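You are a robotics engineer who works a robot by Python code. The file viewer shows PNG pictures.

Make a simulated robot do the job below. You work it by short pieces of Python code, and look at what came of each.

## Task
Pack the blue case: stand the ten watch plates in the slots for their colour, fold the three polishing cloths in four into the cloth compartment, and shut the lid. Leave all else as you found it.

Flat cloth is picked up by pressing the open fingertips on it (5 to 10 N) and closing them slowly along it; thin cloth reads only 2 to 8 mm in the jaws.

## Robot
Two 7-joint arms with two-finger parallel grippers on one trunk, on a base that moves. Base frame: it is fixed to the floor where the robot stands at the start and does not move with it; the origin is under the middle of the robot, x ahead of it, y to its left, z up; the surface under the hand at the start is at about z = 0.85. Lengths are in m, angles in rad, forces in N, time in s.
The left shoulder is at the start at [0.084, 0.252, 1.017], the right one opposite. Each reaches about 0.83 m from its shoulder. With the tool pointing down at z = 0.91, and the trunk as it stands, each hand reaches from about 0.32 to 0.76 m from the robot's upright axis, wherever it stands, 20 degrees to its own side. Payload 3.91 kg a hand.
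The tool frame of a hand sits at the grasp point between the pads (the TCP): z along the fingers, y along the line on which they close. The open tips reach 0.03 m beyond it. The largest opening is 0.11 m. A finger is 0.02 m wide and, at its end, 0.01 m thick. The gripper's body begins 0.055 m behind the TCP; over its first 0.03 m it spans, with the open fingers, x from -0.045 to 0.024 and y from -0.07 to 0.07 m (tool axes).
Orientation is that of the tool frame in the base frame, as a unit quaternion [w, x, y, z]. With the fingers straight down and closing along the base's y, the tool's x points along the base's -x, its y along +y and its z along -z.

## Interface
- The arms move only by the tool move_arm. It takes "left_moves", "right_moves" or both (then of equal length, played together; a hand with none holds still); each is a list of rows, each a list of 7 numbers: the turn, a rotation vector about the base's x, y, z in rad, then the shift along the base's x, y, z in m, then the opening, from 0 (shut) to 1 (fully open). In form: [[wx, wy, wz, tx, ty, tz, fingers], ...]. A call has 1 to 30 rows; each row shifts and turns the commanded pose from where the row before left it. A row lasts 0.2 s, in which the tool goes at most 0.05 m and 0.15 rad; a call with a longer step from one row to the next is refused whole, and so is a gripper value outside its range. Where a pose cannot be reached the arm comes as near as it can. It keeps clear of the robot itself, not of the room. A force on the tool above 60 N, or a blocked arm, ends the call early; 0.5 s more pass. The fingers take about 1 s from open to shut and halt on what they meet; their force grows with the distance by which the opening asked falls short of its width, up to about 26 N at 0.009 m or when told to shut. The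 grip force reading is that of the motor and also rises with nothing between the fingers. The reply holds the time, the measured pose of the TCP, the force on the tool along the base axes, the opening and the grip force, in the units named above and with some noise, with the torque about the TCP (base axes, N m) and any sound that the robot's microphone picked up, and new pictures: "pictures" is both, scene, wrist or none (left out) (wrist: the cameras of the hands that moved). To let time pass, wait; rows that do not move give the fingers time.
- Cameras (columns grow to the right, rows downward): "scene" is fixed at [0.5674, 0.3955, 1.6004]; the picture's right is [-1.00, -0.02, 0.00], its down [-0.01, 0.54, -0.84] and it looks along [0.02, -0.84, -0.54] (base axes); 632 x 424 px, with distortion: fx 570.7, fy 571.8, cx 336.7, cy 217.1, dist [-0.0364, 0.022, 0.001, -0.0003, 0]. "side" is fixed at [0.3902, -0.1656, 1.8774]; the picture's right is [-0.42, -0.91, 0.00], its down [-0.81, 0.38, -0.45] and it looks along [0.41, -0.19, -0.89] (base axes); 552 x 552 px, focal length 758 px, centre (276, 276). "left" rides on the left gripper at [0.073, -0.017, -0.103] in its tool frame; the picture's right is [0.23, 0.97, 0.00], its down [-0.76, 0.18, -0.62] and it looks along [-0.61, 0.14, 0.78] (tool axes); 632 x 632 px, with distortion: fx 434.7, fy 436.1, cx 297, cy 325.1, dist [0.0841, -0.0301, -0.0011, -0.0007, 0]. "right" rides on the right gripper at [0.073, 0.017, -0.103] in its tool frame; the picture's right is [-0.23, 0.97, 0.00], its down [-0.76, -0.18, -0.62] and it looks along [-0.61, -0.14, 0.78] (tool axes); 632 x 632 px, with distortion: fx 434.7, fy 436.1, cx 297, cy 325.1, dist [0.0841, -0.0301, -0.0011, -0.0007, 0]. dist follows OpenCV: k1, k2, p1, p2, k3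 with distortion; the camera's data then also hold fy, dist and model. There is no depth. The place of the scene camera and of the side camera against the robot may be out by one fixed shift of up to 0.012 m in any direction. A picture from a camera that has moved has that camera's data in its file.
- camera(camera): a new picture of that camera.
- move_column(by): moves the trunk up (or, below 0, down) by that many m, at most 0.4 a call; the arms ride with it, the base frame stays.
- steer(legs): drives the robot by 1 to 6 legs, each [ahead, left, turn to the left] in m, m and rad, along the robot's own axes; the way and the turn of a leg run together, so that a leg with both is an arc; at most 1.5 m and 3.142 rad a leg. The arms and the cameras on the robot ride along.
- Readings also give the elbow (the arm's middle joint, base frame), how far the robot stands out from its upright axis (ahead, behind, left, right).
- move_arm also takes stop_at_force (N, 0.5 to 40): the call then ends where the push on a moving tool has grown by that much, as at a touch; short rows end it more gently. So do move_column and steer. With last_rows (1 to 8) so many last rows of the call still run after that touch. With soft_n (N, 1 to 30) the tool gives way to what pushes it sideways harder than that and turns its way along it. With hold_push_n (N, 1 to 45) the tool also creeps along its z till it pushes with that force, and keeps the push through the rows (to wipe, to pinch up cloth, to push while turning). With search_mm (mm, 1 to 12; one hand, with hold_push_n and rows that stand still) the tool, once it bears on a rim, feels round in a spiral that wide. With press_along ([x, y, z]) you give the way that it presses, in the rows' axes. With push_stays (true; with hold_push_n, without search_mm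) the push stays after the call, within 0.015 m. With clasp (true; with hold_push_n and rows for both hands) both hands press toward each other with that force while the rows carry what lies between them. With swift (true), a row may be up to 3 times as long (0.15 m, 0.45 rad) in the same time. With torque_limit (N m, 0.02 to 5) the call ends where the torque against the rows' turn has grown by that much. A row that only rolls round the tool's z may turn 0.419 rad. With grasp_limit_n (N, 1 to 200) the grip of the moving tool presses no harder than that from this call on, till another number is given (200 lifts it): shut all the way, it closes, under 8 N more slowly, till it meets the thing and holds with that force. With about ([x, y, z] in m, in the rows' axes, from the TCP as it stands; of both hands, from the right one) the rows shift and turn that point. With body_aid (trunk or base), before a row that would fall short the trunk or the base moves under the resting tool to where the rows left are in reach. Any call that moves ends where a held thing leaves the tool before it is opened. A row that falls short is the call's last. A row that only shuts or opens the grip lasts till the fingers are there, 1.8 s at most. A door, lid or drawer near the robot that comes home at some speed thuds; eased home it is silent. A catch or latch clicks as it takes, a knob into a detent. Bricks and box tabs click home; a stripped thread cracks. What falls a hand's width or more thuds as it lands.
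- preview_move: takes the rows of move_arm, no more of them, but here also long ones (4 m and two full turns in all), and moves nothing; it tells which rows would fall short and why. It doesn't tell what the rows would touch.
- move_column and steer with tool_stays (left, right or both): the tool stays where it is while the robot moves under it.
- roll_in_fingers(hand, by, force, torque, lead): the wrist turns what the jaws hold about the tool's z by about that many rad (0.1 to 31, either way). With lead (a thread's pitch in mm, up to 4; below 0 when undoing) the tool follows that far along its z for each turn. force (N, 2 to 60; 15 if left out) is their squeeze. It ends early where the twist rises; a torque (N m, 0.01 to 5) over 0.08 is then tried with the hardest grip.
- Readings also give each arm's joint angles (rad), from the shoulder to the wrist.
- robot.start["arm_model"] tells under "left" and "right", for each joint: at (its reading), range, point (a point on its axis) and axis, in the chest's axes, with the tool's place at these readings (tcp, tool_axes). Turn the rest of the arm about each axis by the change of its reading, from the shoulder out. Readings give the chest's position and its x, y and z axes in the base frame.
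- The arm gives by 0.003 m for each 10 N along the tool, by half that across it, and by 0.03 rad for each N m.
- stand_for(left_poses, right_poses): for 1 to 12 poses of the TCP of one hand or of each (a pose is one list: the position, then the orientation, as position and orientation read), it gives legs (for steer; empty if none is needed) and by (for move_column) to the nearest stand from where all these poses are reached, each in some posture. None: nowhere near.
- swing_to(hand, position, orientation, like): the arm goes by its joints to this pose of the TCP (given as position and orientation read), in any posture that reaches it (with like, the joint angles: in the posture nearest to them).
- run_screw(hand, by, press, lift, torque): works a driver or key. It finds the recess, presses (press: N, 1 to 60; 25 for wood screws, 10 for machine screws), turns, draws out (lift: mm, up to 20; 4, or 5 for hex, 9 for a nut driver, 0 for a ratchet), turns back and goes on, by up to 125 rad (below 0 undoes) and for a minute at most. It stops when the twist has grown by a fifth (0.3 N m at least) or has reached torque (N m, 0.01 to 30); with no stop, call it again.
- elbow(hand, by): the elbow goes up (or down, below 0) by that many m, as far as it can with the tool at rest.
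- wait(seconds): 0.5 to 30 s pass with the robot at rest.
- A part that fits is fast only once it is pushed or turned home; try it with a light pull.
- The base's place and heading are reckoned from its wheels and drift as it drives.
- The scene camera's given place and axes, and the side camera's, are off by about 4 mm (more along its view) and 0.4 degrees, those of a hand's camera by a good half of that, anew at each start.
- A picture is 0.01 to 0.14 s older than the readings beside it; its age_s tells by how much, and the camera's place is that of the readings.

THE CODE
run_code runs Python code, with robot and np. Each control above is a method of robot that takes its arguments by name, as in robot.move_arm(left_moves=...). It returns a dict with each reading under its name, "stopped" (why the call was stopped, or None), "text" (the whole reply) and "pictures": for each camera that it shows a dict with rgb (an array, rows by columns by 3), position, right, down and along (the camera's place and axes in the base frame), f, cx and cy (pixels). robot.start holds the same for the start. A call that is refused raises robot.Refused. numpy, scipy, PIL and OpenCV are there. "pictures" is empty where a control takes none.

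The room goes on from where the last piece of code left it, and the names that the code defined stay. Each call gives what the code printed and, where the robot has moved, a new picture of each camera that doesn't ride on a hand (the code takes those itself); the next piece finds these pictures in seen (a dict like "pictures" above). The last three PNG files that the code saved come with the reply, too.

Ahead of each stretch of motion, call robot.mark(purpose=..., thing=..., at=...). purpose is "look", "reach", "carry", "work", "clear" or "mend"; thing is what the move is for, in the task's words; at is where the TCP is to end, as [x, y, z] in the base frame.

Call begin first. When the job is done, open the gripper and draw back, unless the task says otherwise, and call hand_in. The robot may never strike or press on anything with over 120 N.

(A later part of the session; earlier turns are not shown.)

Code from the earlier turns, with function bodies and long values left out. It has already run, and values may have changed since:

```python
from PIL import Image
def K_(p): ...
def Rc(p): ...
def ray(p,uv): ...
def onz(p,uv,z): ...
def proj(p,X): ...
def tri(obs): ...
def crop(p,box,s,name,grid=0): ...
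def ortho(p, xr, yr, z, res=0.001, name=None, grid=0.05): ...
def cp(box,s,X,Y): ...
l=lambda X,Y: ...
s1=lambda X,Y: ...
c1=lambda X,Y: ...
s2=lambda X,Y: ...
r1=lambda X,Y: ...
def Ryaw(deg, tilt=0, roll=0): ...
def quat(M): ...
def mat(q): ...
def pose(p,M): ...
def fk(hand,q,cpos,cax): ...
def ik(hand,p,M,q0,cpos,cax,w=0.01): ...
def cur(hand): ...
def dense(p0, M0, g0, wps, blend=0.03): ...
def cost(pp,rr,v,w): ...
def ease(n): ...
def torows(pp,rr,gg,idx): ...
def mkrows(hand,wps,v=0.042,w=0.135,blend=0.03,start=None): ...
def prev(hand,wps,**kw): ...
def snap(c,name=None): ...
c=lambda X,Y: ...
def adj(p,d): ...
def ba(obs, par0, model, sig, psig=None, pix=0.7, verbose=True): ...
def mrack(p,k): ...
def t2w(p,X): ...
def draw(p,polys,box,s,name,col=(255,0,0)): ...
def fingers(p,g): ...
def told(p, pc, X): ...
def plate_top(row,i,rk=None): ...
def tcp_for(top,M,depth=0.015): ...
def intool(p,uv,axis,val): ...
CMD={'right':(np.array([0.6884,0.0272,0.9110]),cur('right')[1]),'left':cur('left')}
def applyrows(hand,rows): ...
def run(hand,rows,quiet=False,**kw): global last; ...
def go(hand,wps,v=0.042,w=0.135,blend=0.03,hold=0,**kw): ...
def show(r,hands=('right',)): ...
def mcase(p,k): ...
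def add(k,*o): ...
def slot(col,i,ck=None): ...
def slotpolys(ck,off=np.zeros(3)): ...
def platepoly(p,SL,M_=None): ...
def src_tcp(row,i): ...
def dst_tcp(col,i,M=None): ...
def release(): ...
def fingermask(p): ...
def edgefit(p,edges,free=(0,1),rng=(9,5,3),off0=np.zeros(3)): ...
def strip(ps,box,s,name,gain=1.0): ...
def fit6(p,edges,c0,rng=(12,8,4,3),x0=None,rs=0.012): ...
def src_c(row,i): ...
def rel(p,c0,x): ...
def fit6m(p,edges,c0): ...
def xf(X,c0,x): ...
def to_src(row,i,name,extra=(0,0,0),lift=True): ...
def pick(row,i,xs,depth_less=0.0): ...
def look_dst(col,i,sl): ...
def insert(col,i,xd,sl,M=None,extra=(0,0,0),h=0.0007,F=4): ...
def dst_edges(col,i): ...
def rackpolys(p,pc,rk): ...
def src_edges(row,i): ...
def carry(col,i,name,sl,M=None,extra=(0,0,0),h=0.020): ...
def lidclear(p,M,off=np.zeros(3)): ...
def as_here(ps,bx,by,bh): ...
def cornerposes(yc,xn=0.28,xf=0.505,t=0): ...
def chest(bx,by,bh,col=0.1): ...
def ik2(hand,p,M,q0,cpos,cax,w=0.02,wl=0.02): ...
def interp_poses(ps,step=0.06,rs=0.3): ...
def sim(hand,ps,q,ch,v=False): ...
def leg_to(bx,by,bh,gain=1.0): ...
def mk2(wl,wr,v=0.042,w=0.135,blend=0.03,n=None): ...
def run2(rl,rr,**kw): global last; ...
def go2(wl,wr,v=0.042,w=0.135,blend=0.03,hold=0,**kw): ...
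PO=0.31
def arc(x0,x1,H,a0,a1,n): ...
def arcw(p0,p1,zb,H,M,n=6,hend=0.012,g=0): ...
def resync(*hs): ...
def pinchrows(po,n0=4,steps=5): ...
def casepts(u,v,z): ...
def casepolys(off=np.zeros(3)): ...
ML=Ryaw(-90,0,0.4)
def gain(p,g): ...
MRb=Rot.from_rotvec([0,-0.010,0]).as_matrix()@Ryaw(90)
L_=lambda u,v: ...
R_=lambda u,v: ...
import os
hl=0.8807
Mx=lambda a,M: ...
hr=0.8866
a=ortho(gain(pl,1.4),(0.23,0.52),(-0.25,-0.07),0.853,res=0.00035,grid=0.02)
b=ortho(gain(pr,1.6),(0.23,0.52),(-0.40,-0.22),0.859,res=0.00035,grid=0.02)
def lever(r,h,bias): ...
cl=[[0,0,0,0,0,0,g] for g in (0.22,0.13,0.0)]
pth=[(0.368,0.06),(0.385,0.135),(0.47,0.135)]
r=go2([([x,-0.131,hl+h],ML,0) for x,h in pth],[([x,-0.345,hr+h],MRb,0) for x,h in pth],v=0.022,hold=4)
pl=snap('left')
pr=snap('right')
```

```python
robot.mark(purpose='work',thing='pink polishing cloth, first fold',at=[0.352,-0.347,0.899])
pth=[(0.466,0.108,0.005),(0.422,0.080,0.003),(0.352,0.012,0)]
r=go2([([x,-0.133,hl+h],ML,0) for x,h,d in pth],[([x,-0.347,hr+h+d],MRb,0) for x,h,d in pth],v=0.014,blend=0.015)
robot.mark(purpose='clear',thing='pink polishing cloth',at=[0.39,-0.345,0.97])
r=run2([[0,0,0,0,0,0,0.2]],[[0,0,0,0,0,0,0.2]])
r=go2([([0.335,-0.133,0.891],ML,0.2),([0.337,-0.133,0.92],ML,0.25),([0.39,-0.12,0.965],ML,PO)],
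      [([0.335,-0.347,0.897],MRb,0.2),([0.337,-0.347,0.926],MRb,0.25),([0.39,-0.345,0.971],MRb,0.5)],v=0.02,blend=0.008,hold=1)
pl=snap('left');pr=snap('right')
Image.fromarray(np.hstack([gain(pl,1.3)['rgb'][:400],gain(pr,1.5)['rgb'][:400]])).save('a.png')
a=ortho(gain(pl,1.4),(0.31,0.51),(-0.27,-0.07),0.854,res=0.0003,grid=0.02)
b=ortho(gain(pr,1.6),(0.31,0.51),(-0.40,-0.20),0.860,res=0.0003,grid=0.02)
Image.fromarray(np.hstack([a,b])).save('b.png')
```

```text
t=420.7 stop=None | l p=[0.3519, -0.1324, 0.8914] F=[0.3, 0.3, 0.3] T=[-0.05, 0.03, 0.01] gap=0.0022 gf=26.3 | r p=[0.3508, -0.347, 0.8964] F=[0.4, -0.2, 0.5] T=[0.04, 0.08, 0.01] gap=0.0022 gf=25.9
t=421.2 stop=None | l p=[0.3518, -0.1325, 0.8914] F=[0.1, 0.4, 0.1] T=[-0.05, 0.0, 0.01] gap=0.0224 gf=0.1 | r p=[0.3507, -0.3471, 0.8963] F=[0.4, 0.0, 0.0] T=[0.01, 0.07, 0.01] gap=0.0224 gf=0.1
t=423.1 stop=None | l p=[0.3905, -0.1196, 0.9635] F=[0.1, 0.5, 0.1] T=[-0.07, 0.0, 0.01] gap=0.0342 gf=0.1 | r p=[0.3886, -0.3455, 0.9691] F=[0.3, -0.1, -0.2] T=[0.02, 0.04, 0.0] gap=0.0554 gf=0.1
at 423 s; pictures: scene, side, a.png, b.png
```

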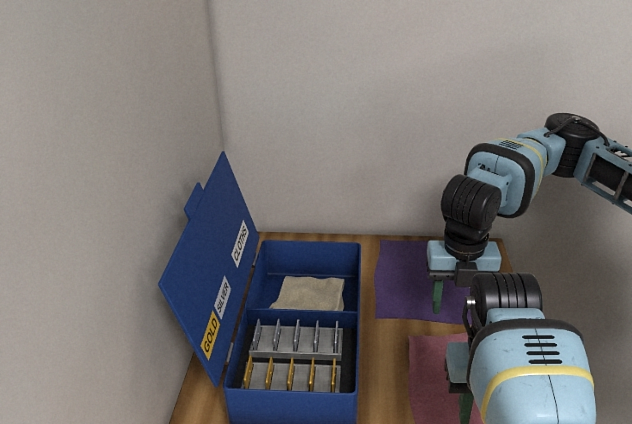

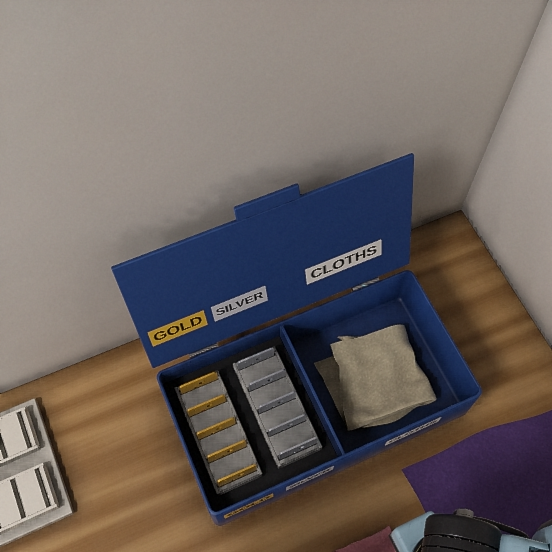

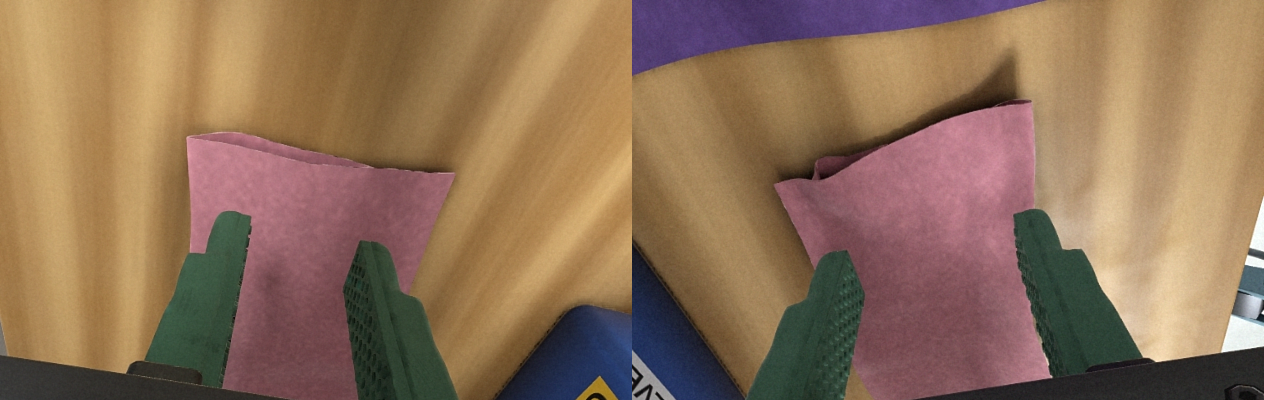

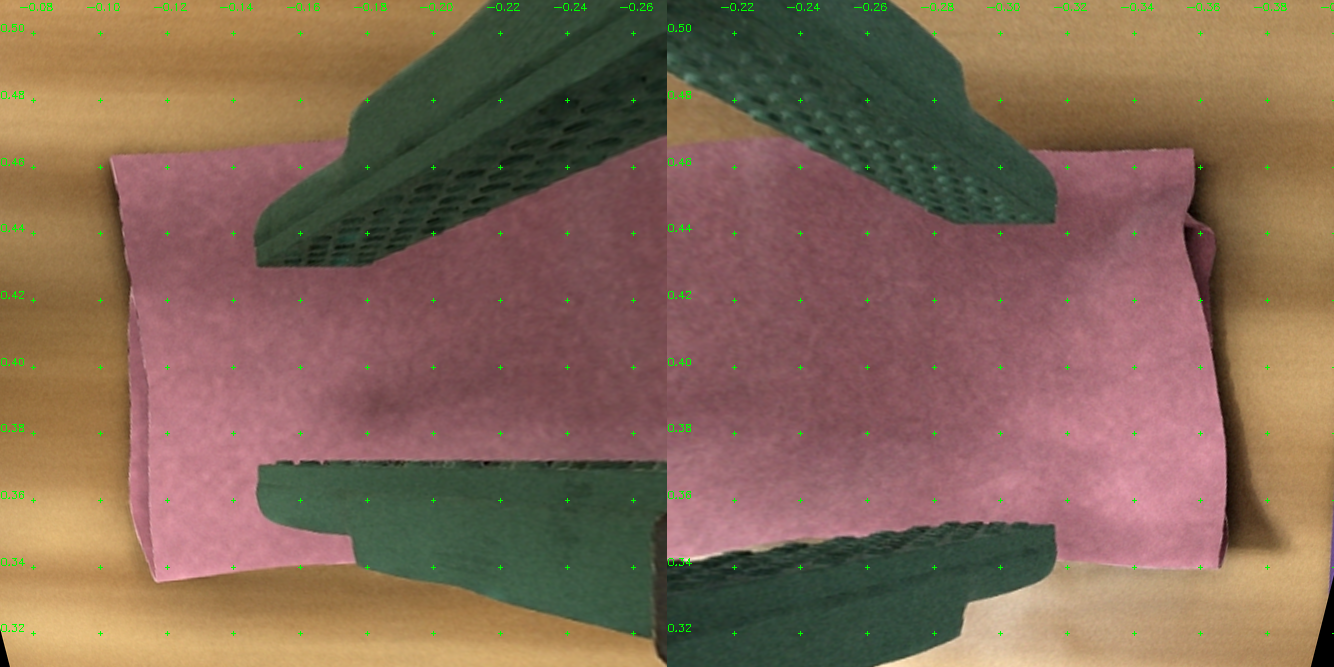

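```python
M6=Mx(-0.008,Ryaw(0)); WO=0.66
robot.mark(purpose='reach',thing='pink polishing cloth, middle of the strip',at=[0.404,-0.235,0.888])
r=go2([([0.40,-0.02,1.0],ML,PO),([0.41,0.06,1.01],ML,PO)],[([0.400,-0.27,0.95],Ryaw(25),WO),([0.404,-0.235,0.915],M6,WO),([0.404,-0.235,0.894],M6,WO)],v=0.035,blend=0.015)
r=run('right',[[0,0,0,0,0,0,WO]]*5,hold_push_n=9)
ry=(r['right_wrist_torque'][0]-0.0-0.03*(r['right_contact_force'][1]-0.1))/r['right_contact_force'][2]; print(ry,r['right_elbow'])
pr=snap('right');pc=snap('scene')
Image.fromarray(gain(pr,1.3)['rgb']).save('a.png')
```

```text
t=426.4 stop=None | l p=[0.411, 0.0607, 1.009] F=[0.6, 0.3, 0.1] T=[-0.04, 0.06, 0.01] gap=0.0342 gf=0.0 | r p=[0.4023, -0.2357, 0.8922] F=[0.7, 0.3, 0.0] T=[-0.02, 0.09, 0.01] gap=0.0720 gf=0.0
resync [0.0013 0.0002 0.0067]
t=427.7 stop=None | r p=[0.4027, -0.2352, 0.8873] F=[-0.7, -1.8, 9.8] T=[0.0, 0.12, 0.02] gap=0.0720 gf=0.2
0.005816326530612244 [0.254, -0.5001, 1.1281]
at 428 s; pictures: scene, side, a.png
```

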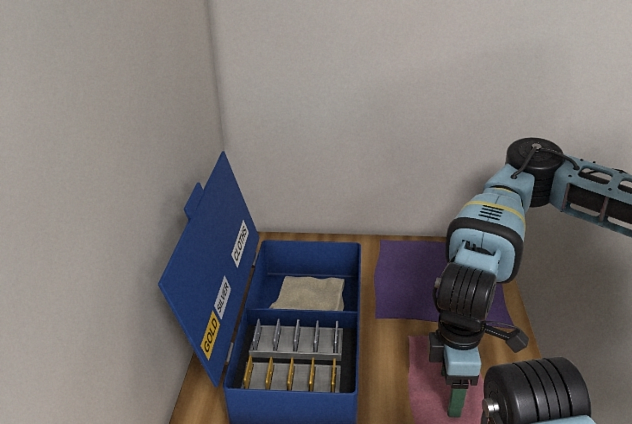

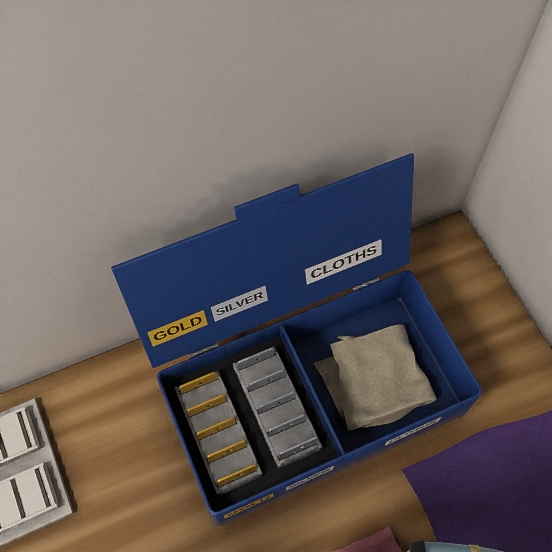

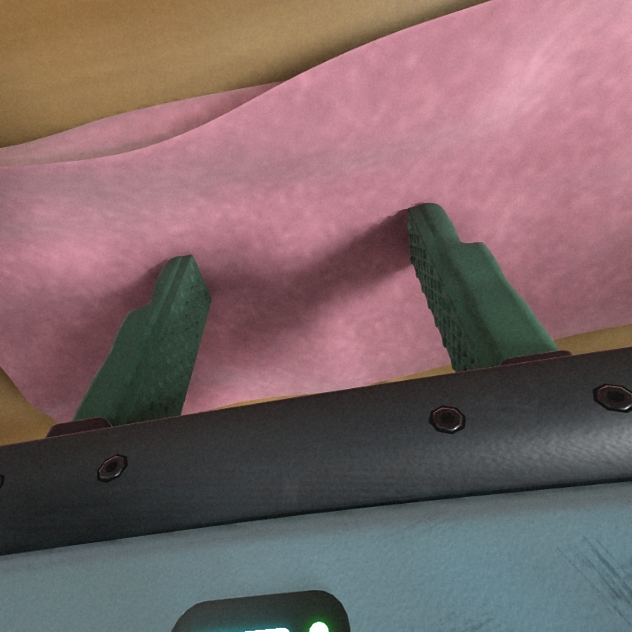

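```python
robot.mark(purpose='work',thing='pink polishing cloth, second fold',at=[0.403,-0.235,1.0])
r=run('right',[[0,0,0,0,0,0,g] for g in (0.55,0.44,0.33,0.22,0.11,0.0)],hold_push_n=8)
CMD['right']=(cur('right')[0]-[0,0,0.002],CMD['right'][1])
pr=snap('right');pc=snap('scene')
Image.fromarray(gain(pr,1.3)['rgb']).save('a.png')
crop(gain(pc,1.6),(370,300,520,424),6,'c.png')
```

```text
resync [-0.0002  0.0004  0.    ]
t=430.7 stop=None | r p=[0.4029, -0.2356, 0.8873] F=[0.9, -1.3, 8.2] T=[-0.08, 0.02, 0.01] gap=0.0083 gf=26.1
at 431 s; pictures: scene, side, a.png, c.png
```

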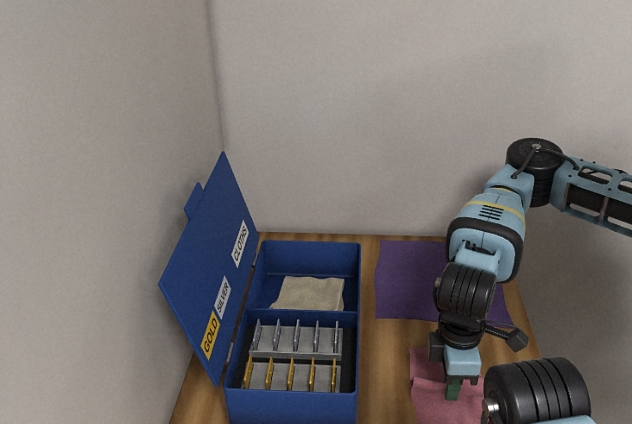

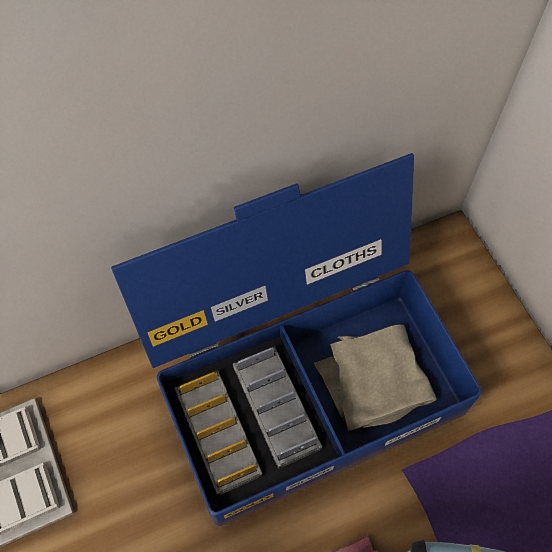

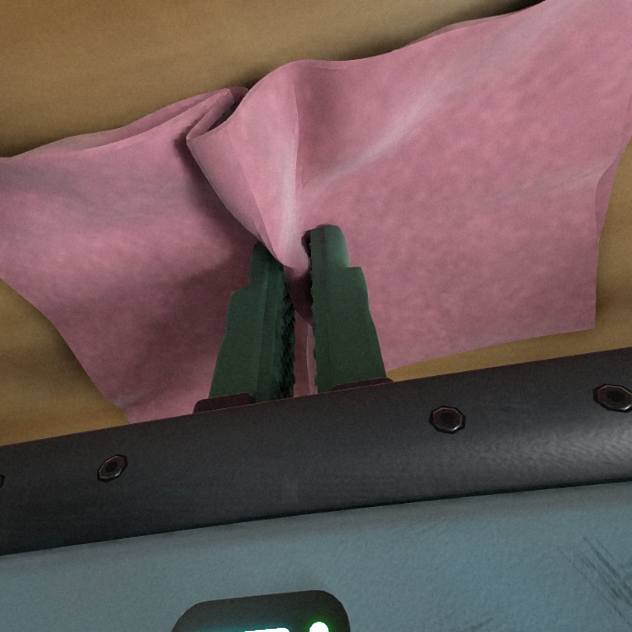

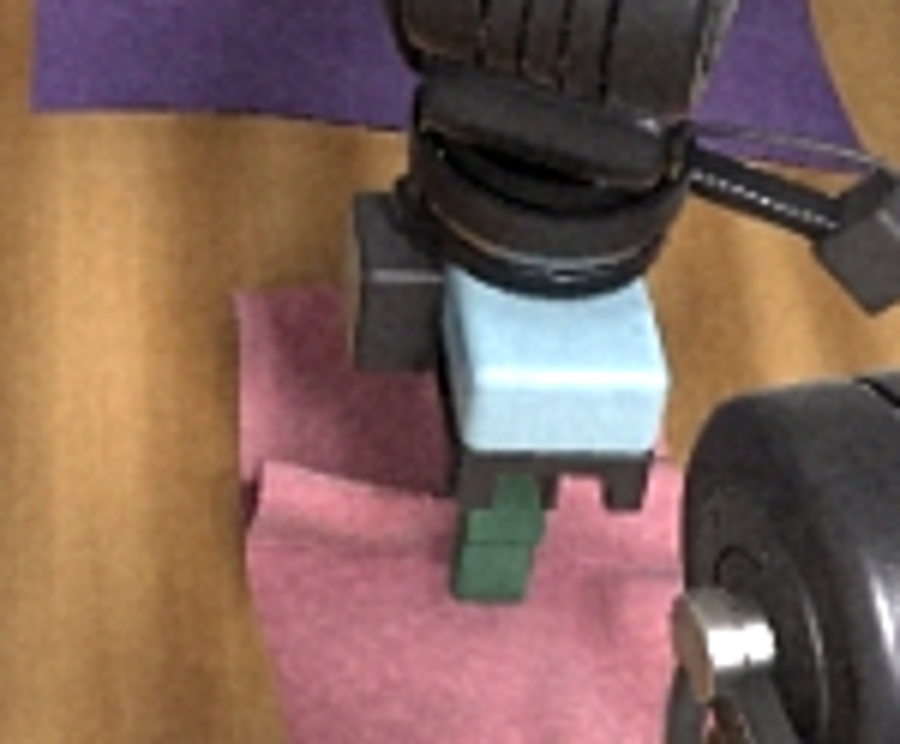

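```python
r=run('right',[[0,0,0,0,0,0.002,0]]*2)
r=go('right',[([0.403,-0.235,0.945],M6,0)],v=0.014,hold=2)
pr=snap('right');pc=snap('scene')
Image.fromarray(gain(pr,1.3)['rgb']).save('a.png')
crop(gain(pc,1.6),(370,300,520,424),6,'c.png')
```

```text
t=431.6 stop=None | r p=[0.4029, -0.2355, 0.8878] F=[0.5, 0.1, 0.3] T=[0.0, 0.06, 0.01] gap=0.0080 gf=26.2
t=433.1 stop=None | r p=[0.403, -0.2348, 0.9433] F=[0.5, -0.1, -0.5] T=[0.01, 0.07, 0.01] gap=0.0080 gf=25.9
at 433 s; pictures: scene, side, a.png, c.png
```

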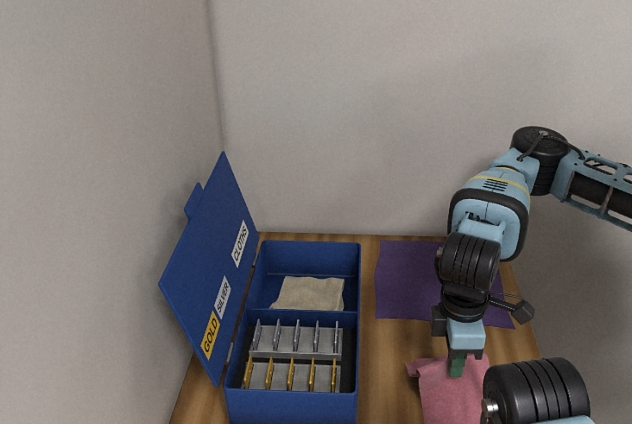

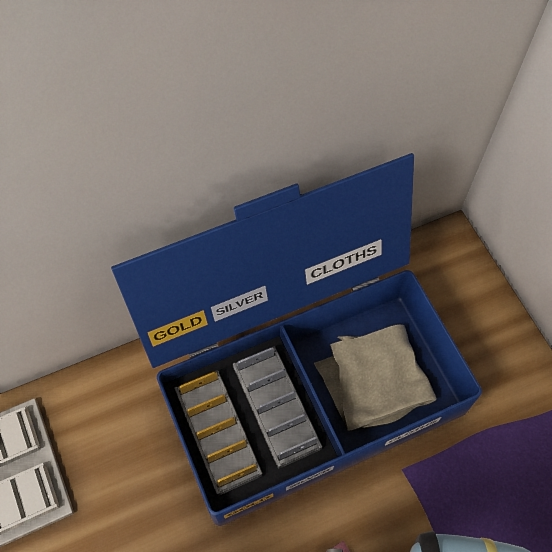

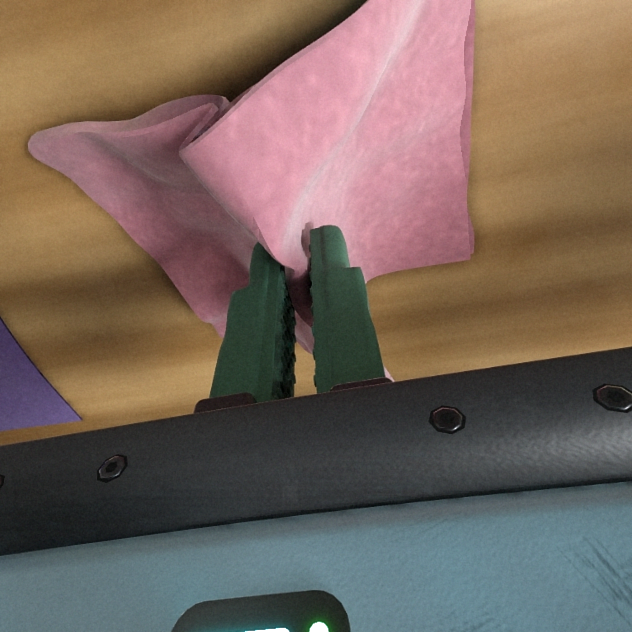

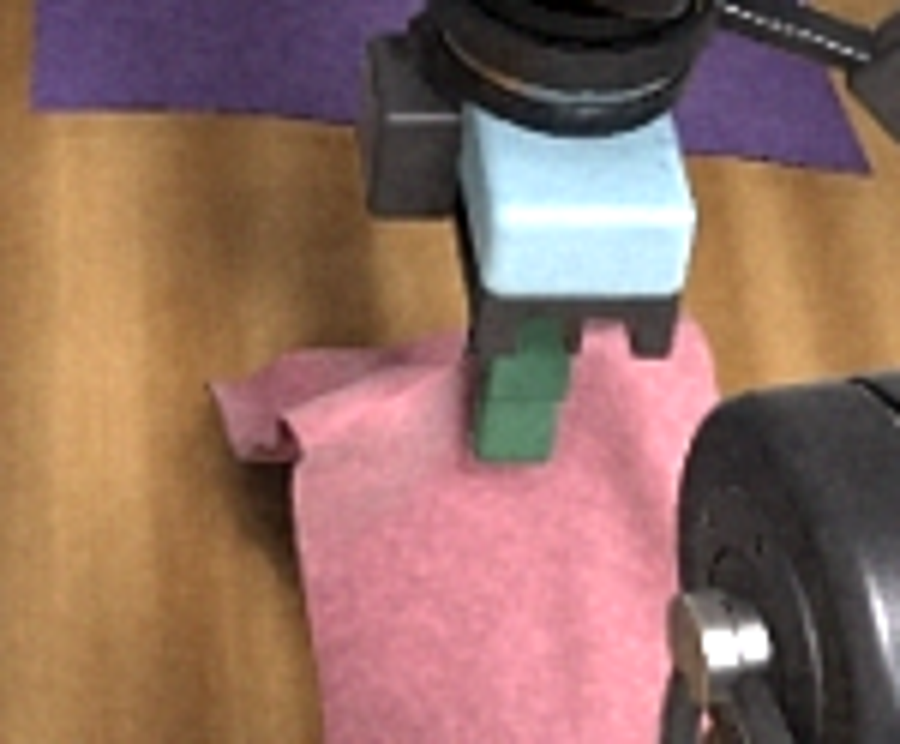

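```python
r=go('right',[([0.403,-0.235,1.02],M6,0)],v=0.016,hold=3)
pr=snap('right');pc=snap('scene')
Image.fromarray(gain(pr,1.3)['rgb']).save('a.png')
crop(gain(pc,1.6),(370,280,520,424),6,'c.png')
```

```text
t=435.0 stop=None | r p=[0.4025, -0.2345, 1.0184] F=[0.5, 0.3, -0.2] T=[-0.03, 0.08, 0.01] gap=0.0080 gf=25.4
at 435 s; pictures: scene, side, a.png, c.png
```

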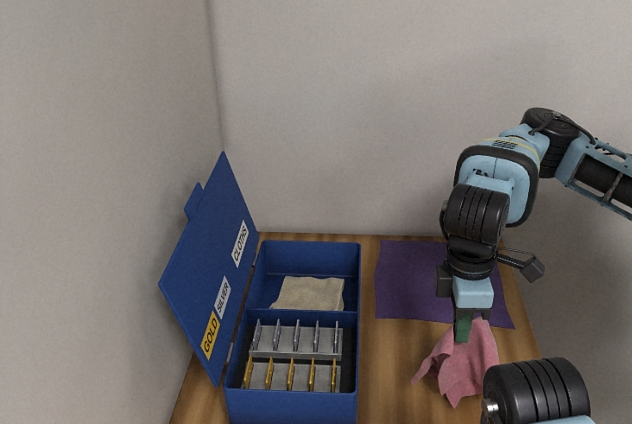

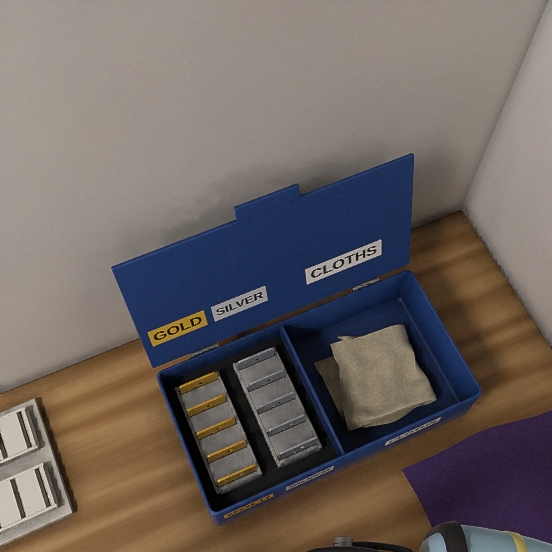

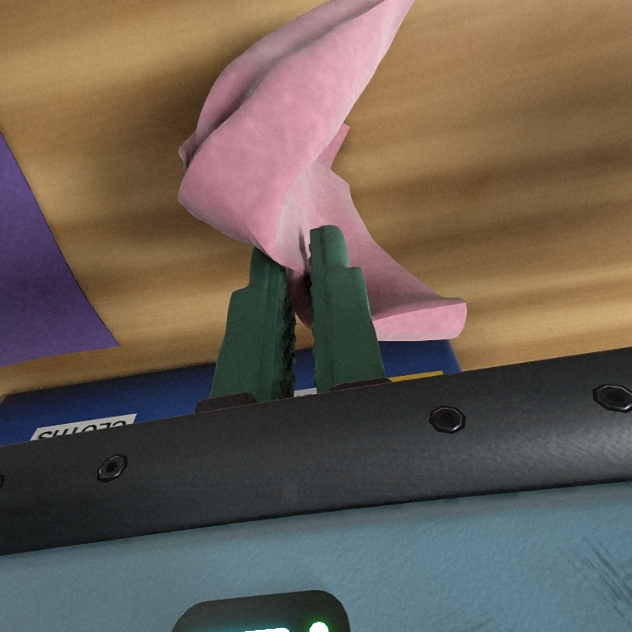

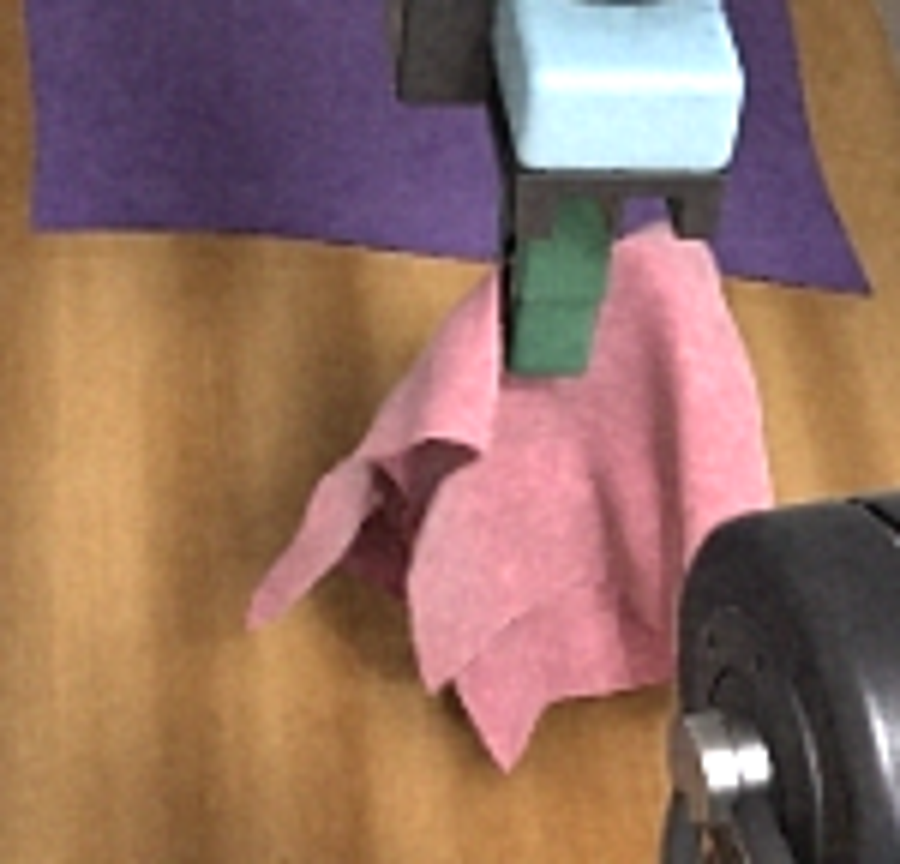

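```python
robot.mark(purpose='carry',thing='folded pink polishing cloth',at=[0.43,-0.27,1.03])
M7=Mx(0.70,Ryaw(0))
prev('right',[([0.43,-0.27,1.03],M7,0)])
r=go('right',[([0.43,-0.27,1.03],M7,0)],v=0.02,w=0.09,hold=3)
print(r['right_elbow'])
pr=snap('right');pc=snap('scene')
Image.fromarray(gain(pr,1.3)['rgb']).save('a.png')
crop(gain(pc,1.6),(370,280,520,424),6,'c.png')
```

```text
7 every row is in reach
t=437.8 stop=None | r p=[0.4297, -0.2705, 1.0283] F=[0.6, 0.0, -0.3] T=[0.01, 0.04, 0.07] gap=0.0083 gf=26.2
[0.1821, -0.567, 1.123]
at 438 s; pictures: scene, side, a.png, c.png
```

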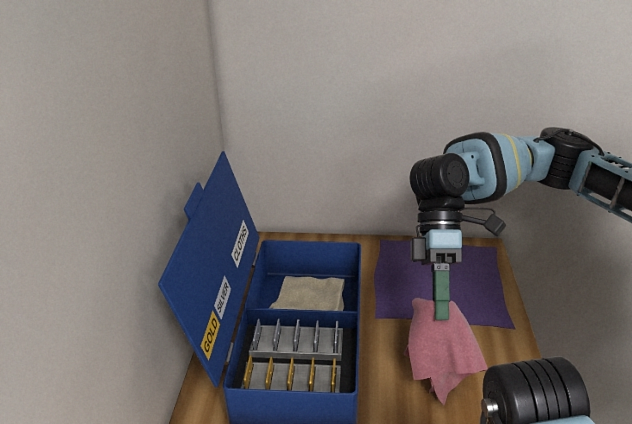

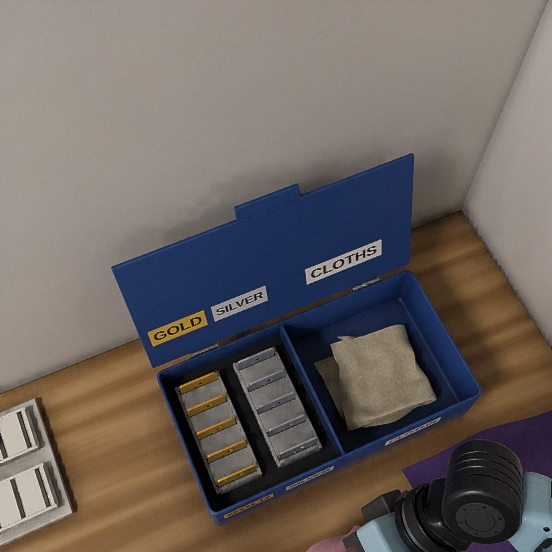

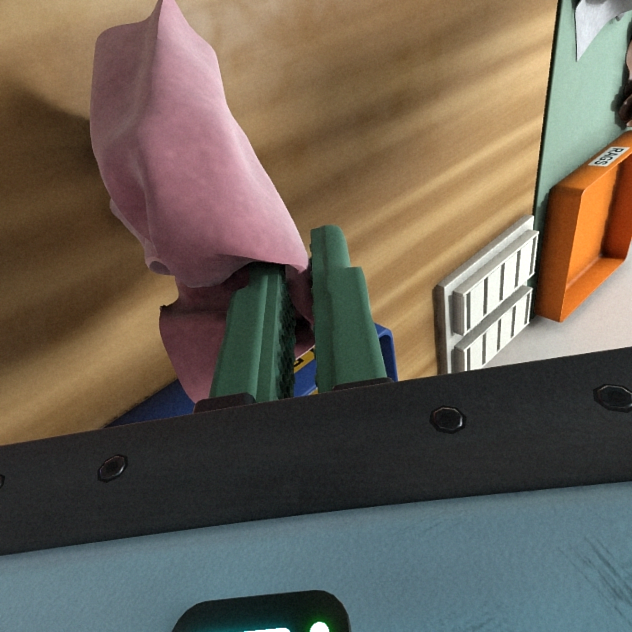

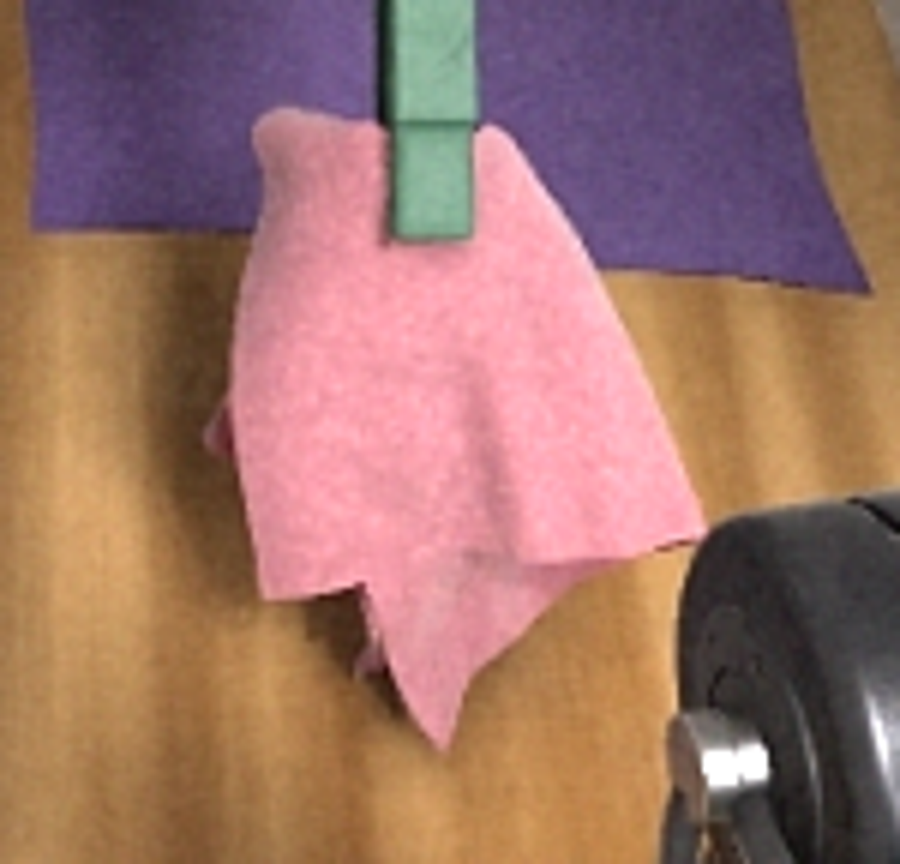

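```python
M7=Mx(0.25,Ryaw(0))
r=go('right',[([0.43,-0.22,1.02],M7,0)],v=0.02,w=0.09,hold=3)
pr=snap('right');pc=snap('scene')
Image.fromarray(gain(pr,1.3)['rgb']).save('a.png')
crop(gain(pc,1.6),(370,280,520,424),6,'c.png')
```

```text
t=440.1 stop=None | r p=[0.4301, -0.2203, 1.0182] F=[0.4, 0.1, -0.5] T=[0.01, 0.05, 0.03] gap=0.0080 gf=26.6
at 441 s; pictures: scene, side, a.png, c.png
```

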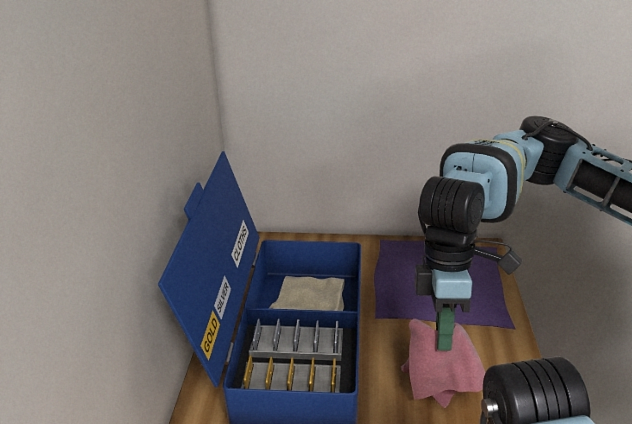

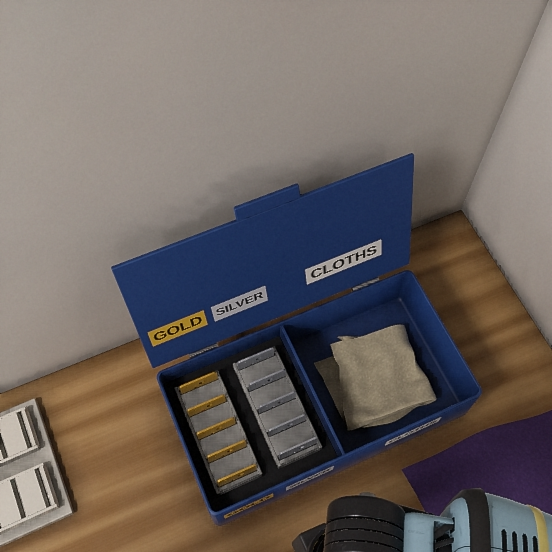

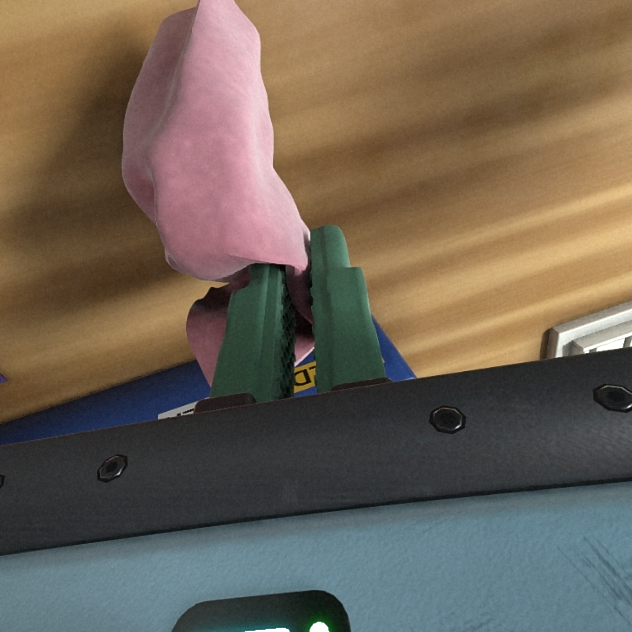

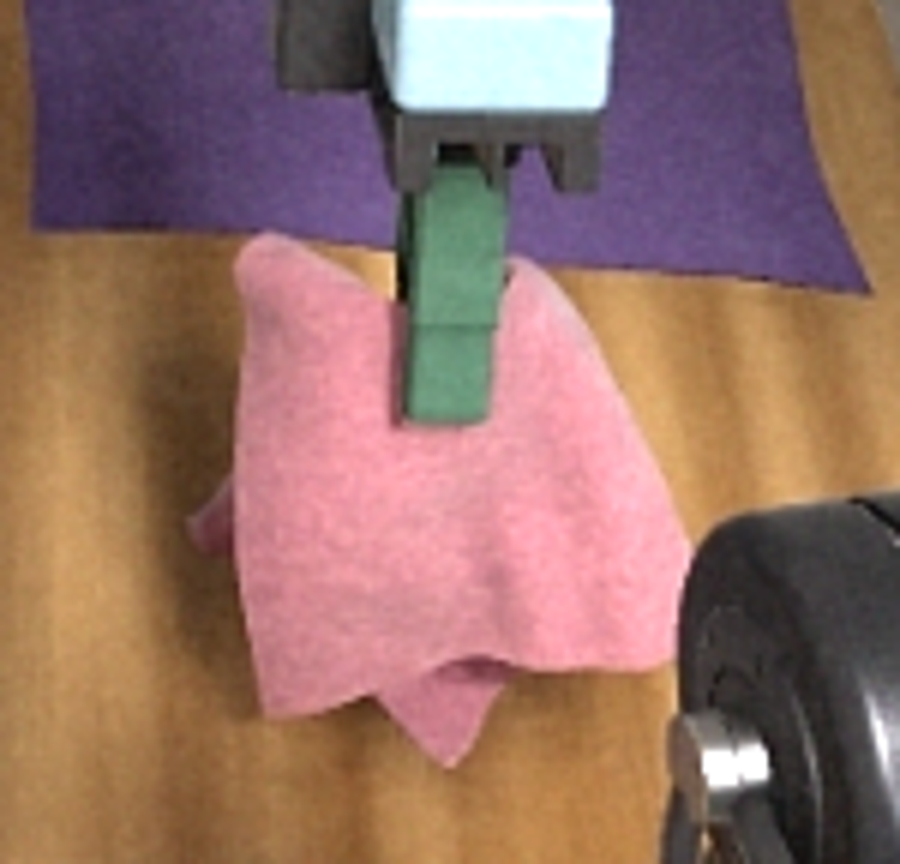

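```python
robot.mark(purpose='work',thing='folded pink polishing cloth',at=[0.42,-0.195,0.902])
r=go('right',[([0.425,-0.32,hr+0.135],Mx(0.2,Ryaw(0)),0),([0.42,-0.305,hr+0.105],Mx(0.12,Ryaw(0)),0),([0.42,-0.258,hr+0.072],Mx(0.0,Ryaw(0)),0),([0.42,-0.195,hr+0.018],Mx(-0.1,Ryaw(0)),0)],v=0.016,blend=0.015,hold=2)
pr=snap('right');pc=snap('scene')
Image.fromarray(gain(pr,1.3)['rgb']).save('a.png')
crop(gain(pc,1.6),(370,300,520,424),6,'c.png')
ortho(gain(pr,1.4),(0.33,0.52),(-0.35,-0.12),0.865,res=0.0003,grid=0.02,name='b.png');
```

```text
t=444.9 stop=None | r p=[0.4199, -0.1952, 0.9026] F=[0.4, -0.1, -0.1] T=[-0.01, 0.06, 0.01] gap=0.0080 gf=25.3
at 445 s; pictures: scene, side, a.png, c.png, b.png
```

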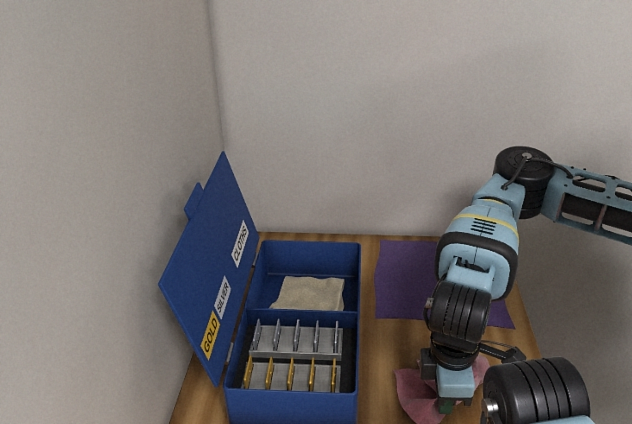

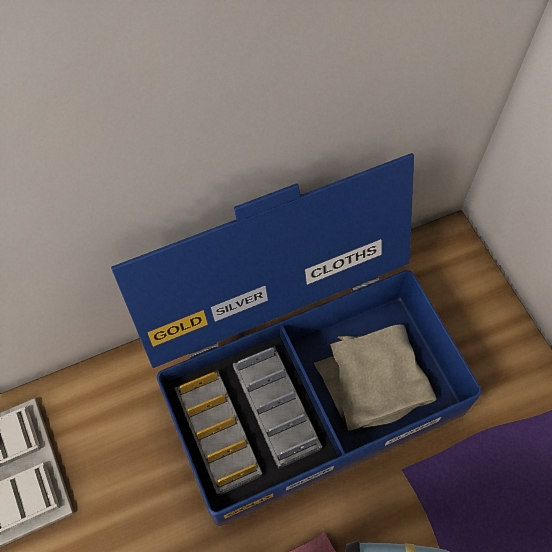

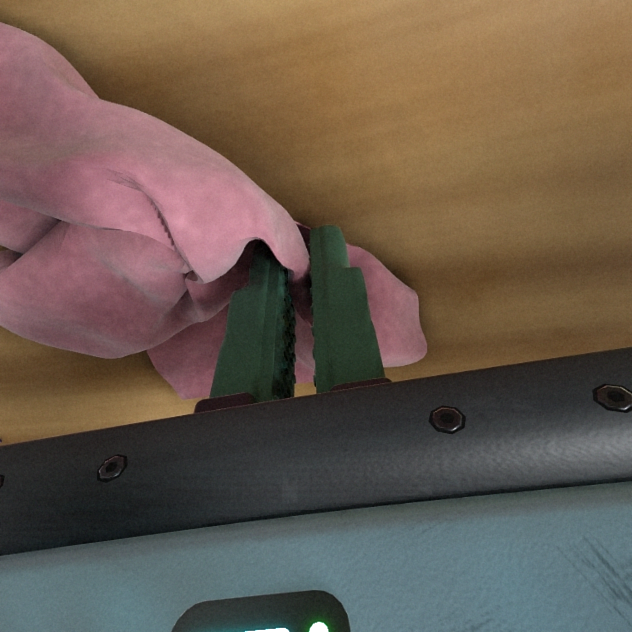

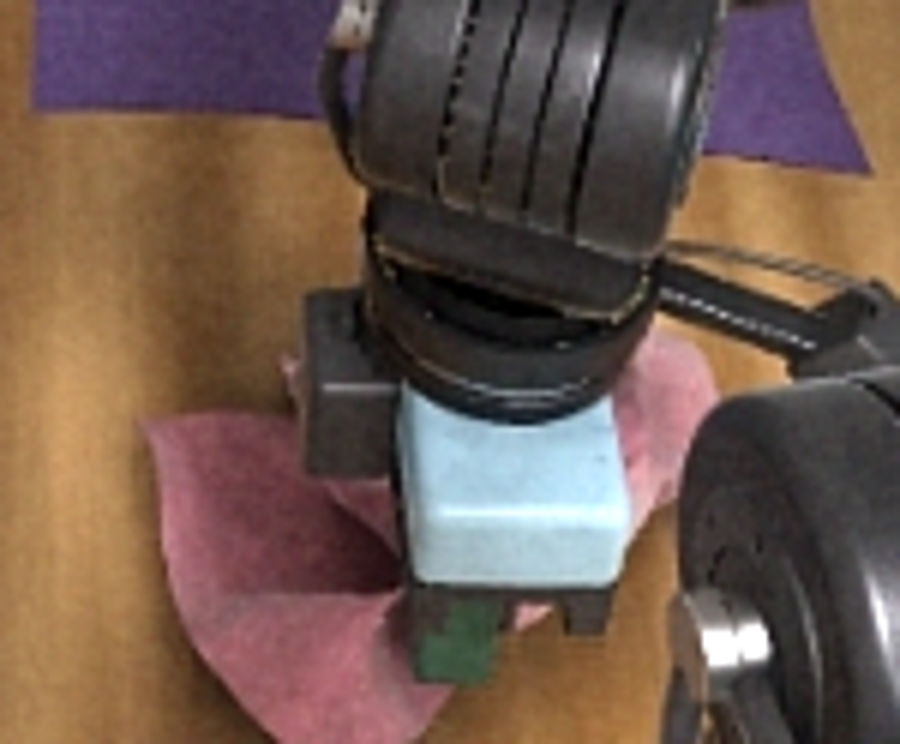

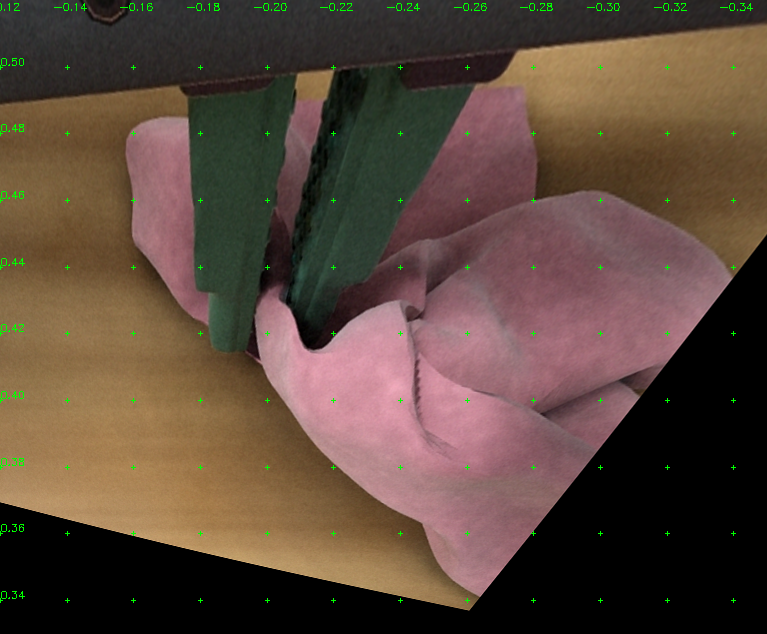

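```python
robot.mark(purpose='clear',thing='pink polishing cloth',at=[0.42,-0.25,1.0])
r=run('right',[[0,0,0,0,0,0,0.25]])
r=go('right',[([0.420,-0.195,0.945],M6,0.3),([0.425,-0.26,1.01],M6,0.6)],v=0.028,blend=0.02,hold=1)
pr=snap('right');pc=snap('scene')
Image.fromarray(gain(pr,1.3)['rgb']).save('a.png')
b=ortho(gain(pr,1.4),(0.30,0.53),(-0.38,-0.12),0.865,res=0.00025,grid=0.02,name='b.png')
crop(gain(pc,1.6),(370,300,520,424),6,'c.png')
```

```text
t=445.5 stop=None | r p=[0.42, -0.1952, 0.9026] F=[0.5, 0.1, -0.1] T=[0.01, 0.06, 0.0] gap=0.0278 gf=0.1
t=447.1 stop=None | r p=[0.4252, -0.2604, 1.0082] F=[0.5, 0.0, -0.3] T=[0.02, 0.08, 0.0] gap=0.0659 gf=0.1
at 447 s; pictures: scene, side, a.png, b.png, c.png
```

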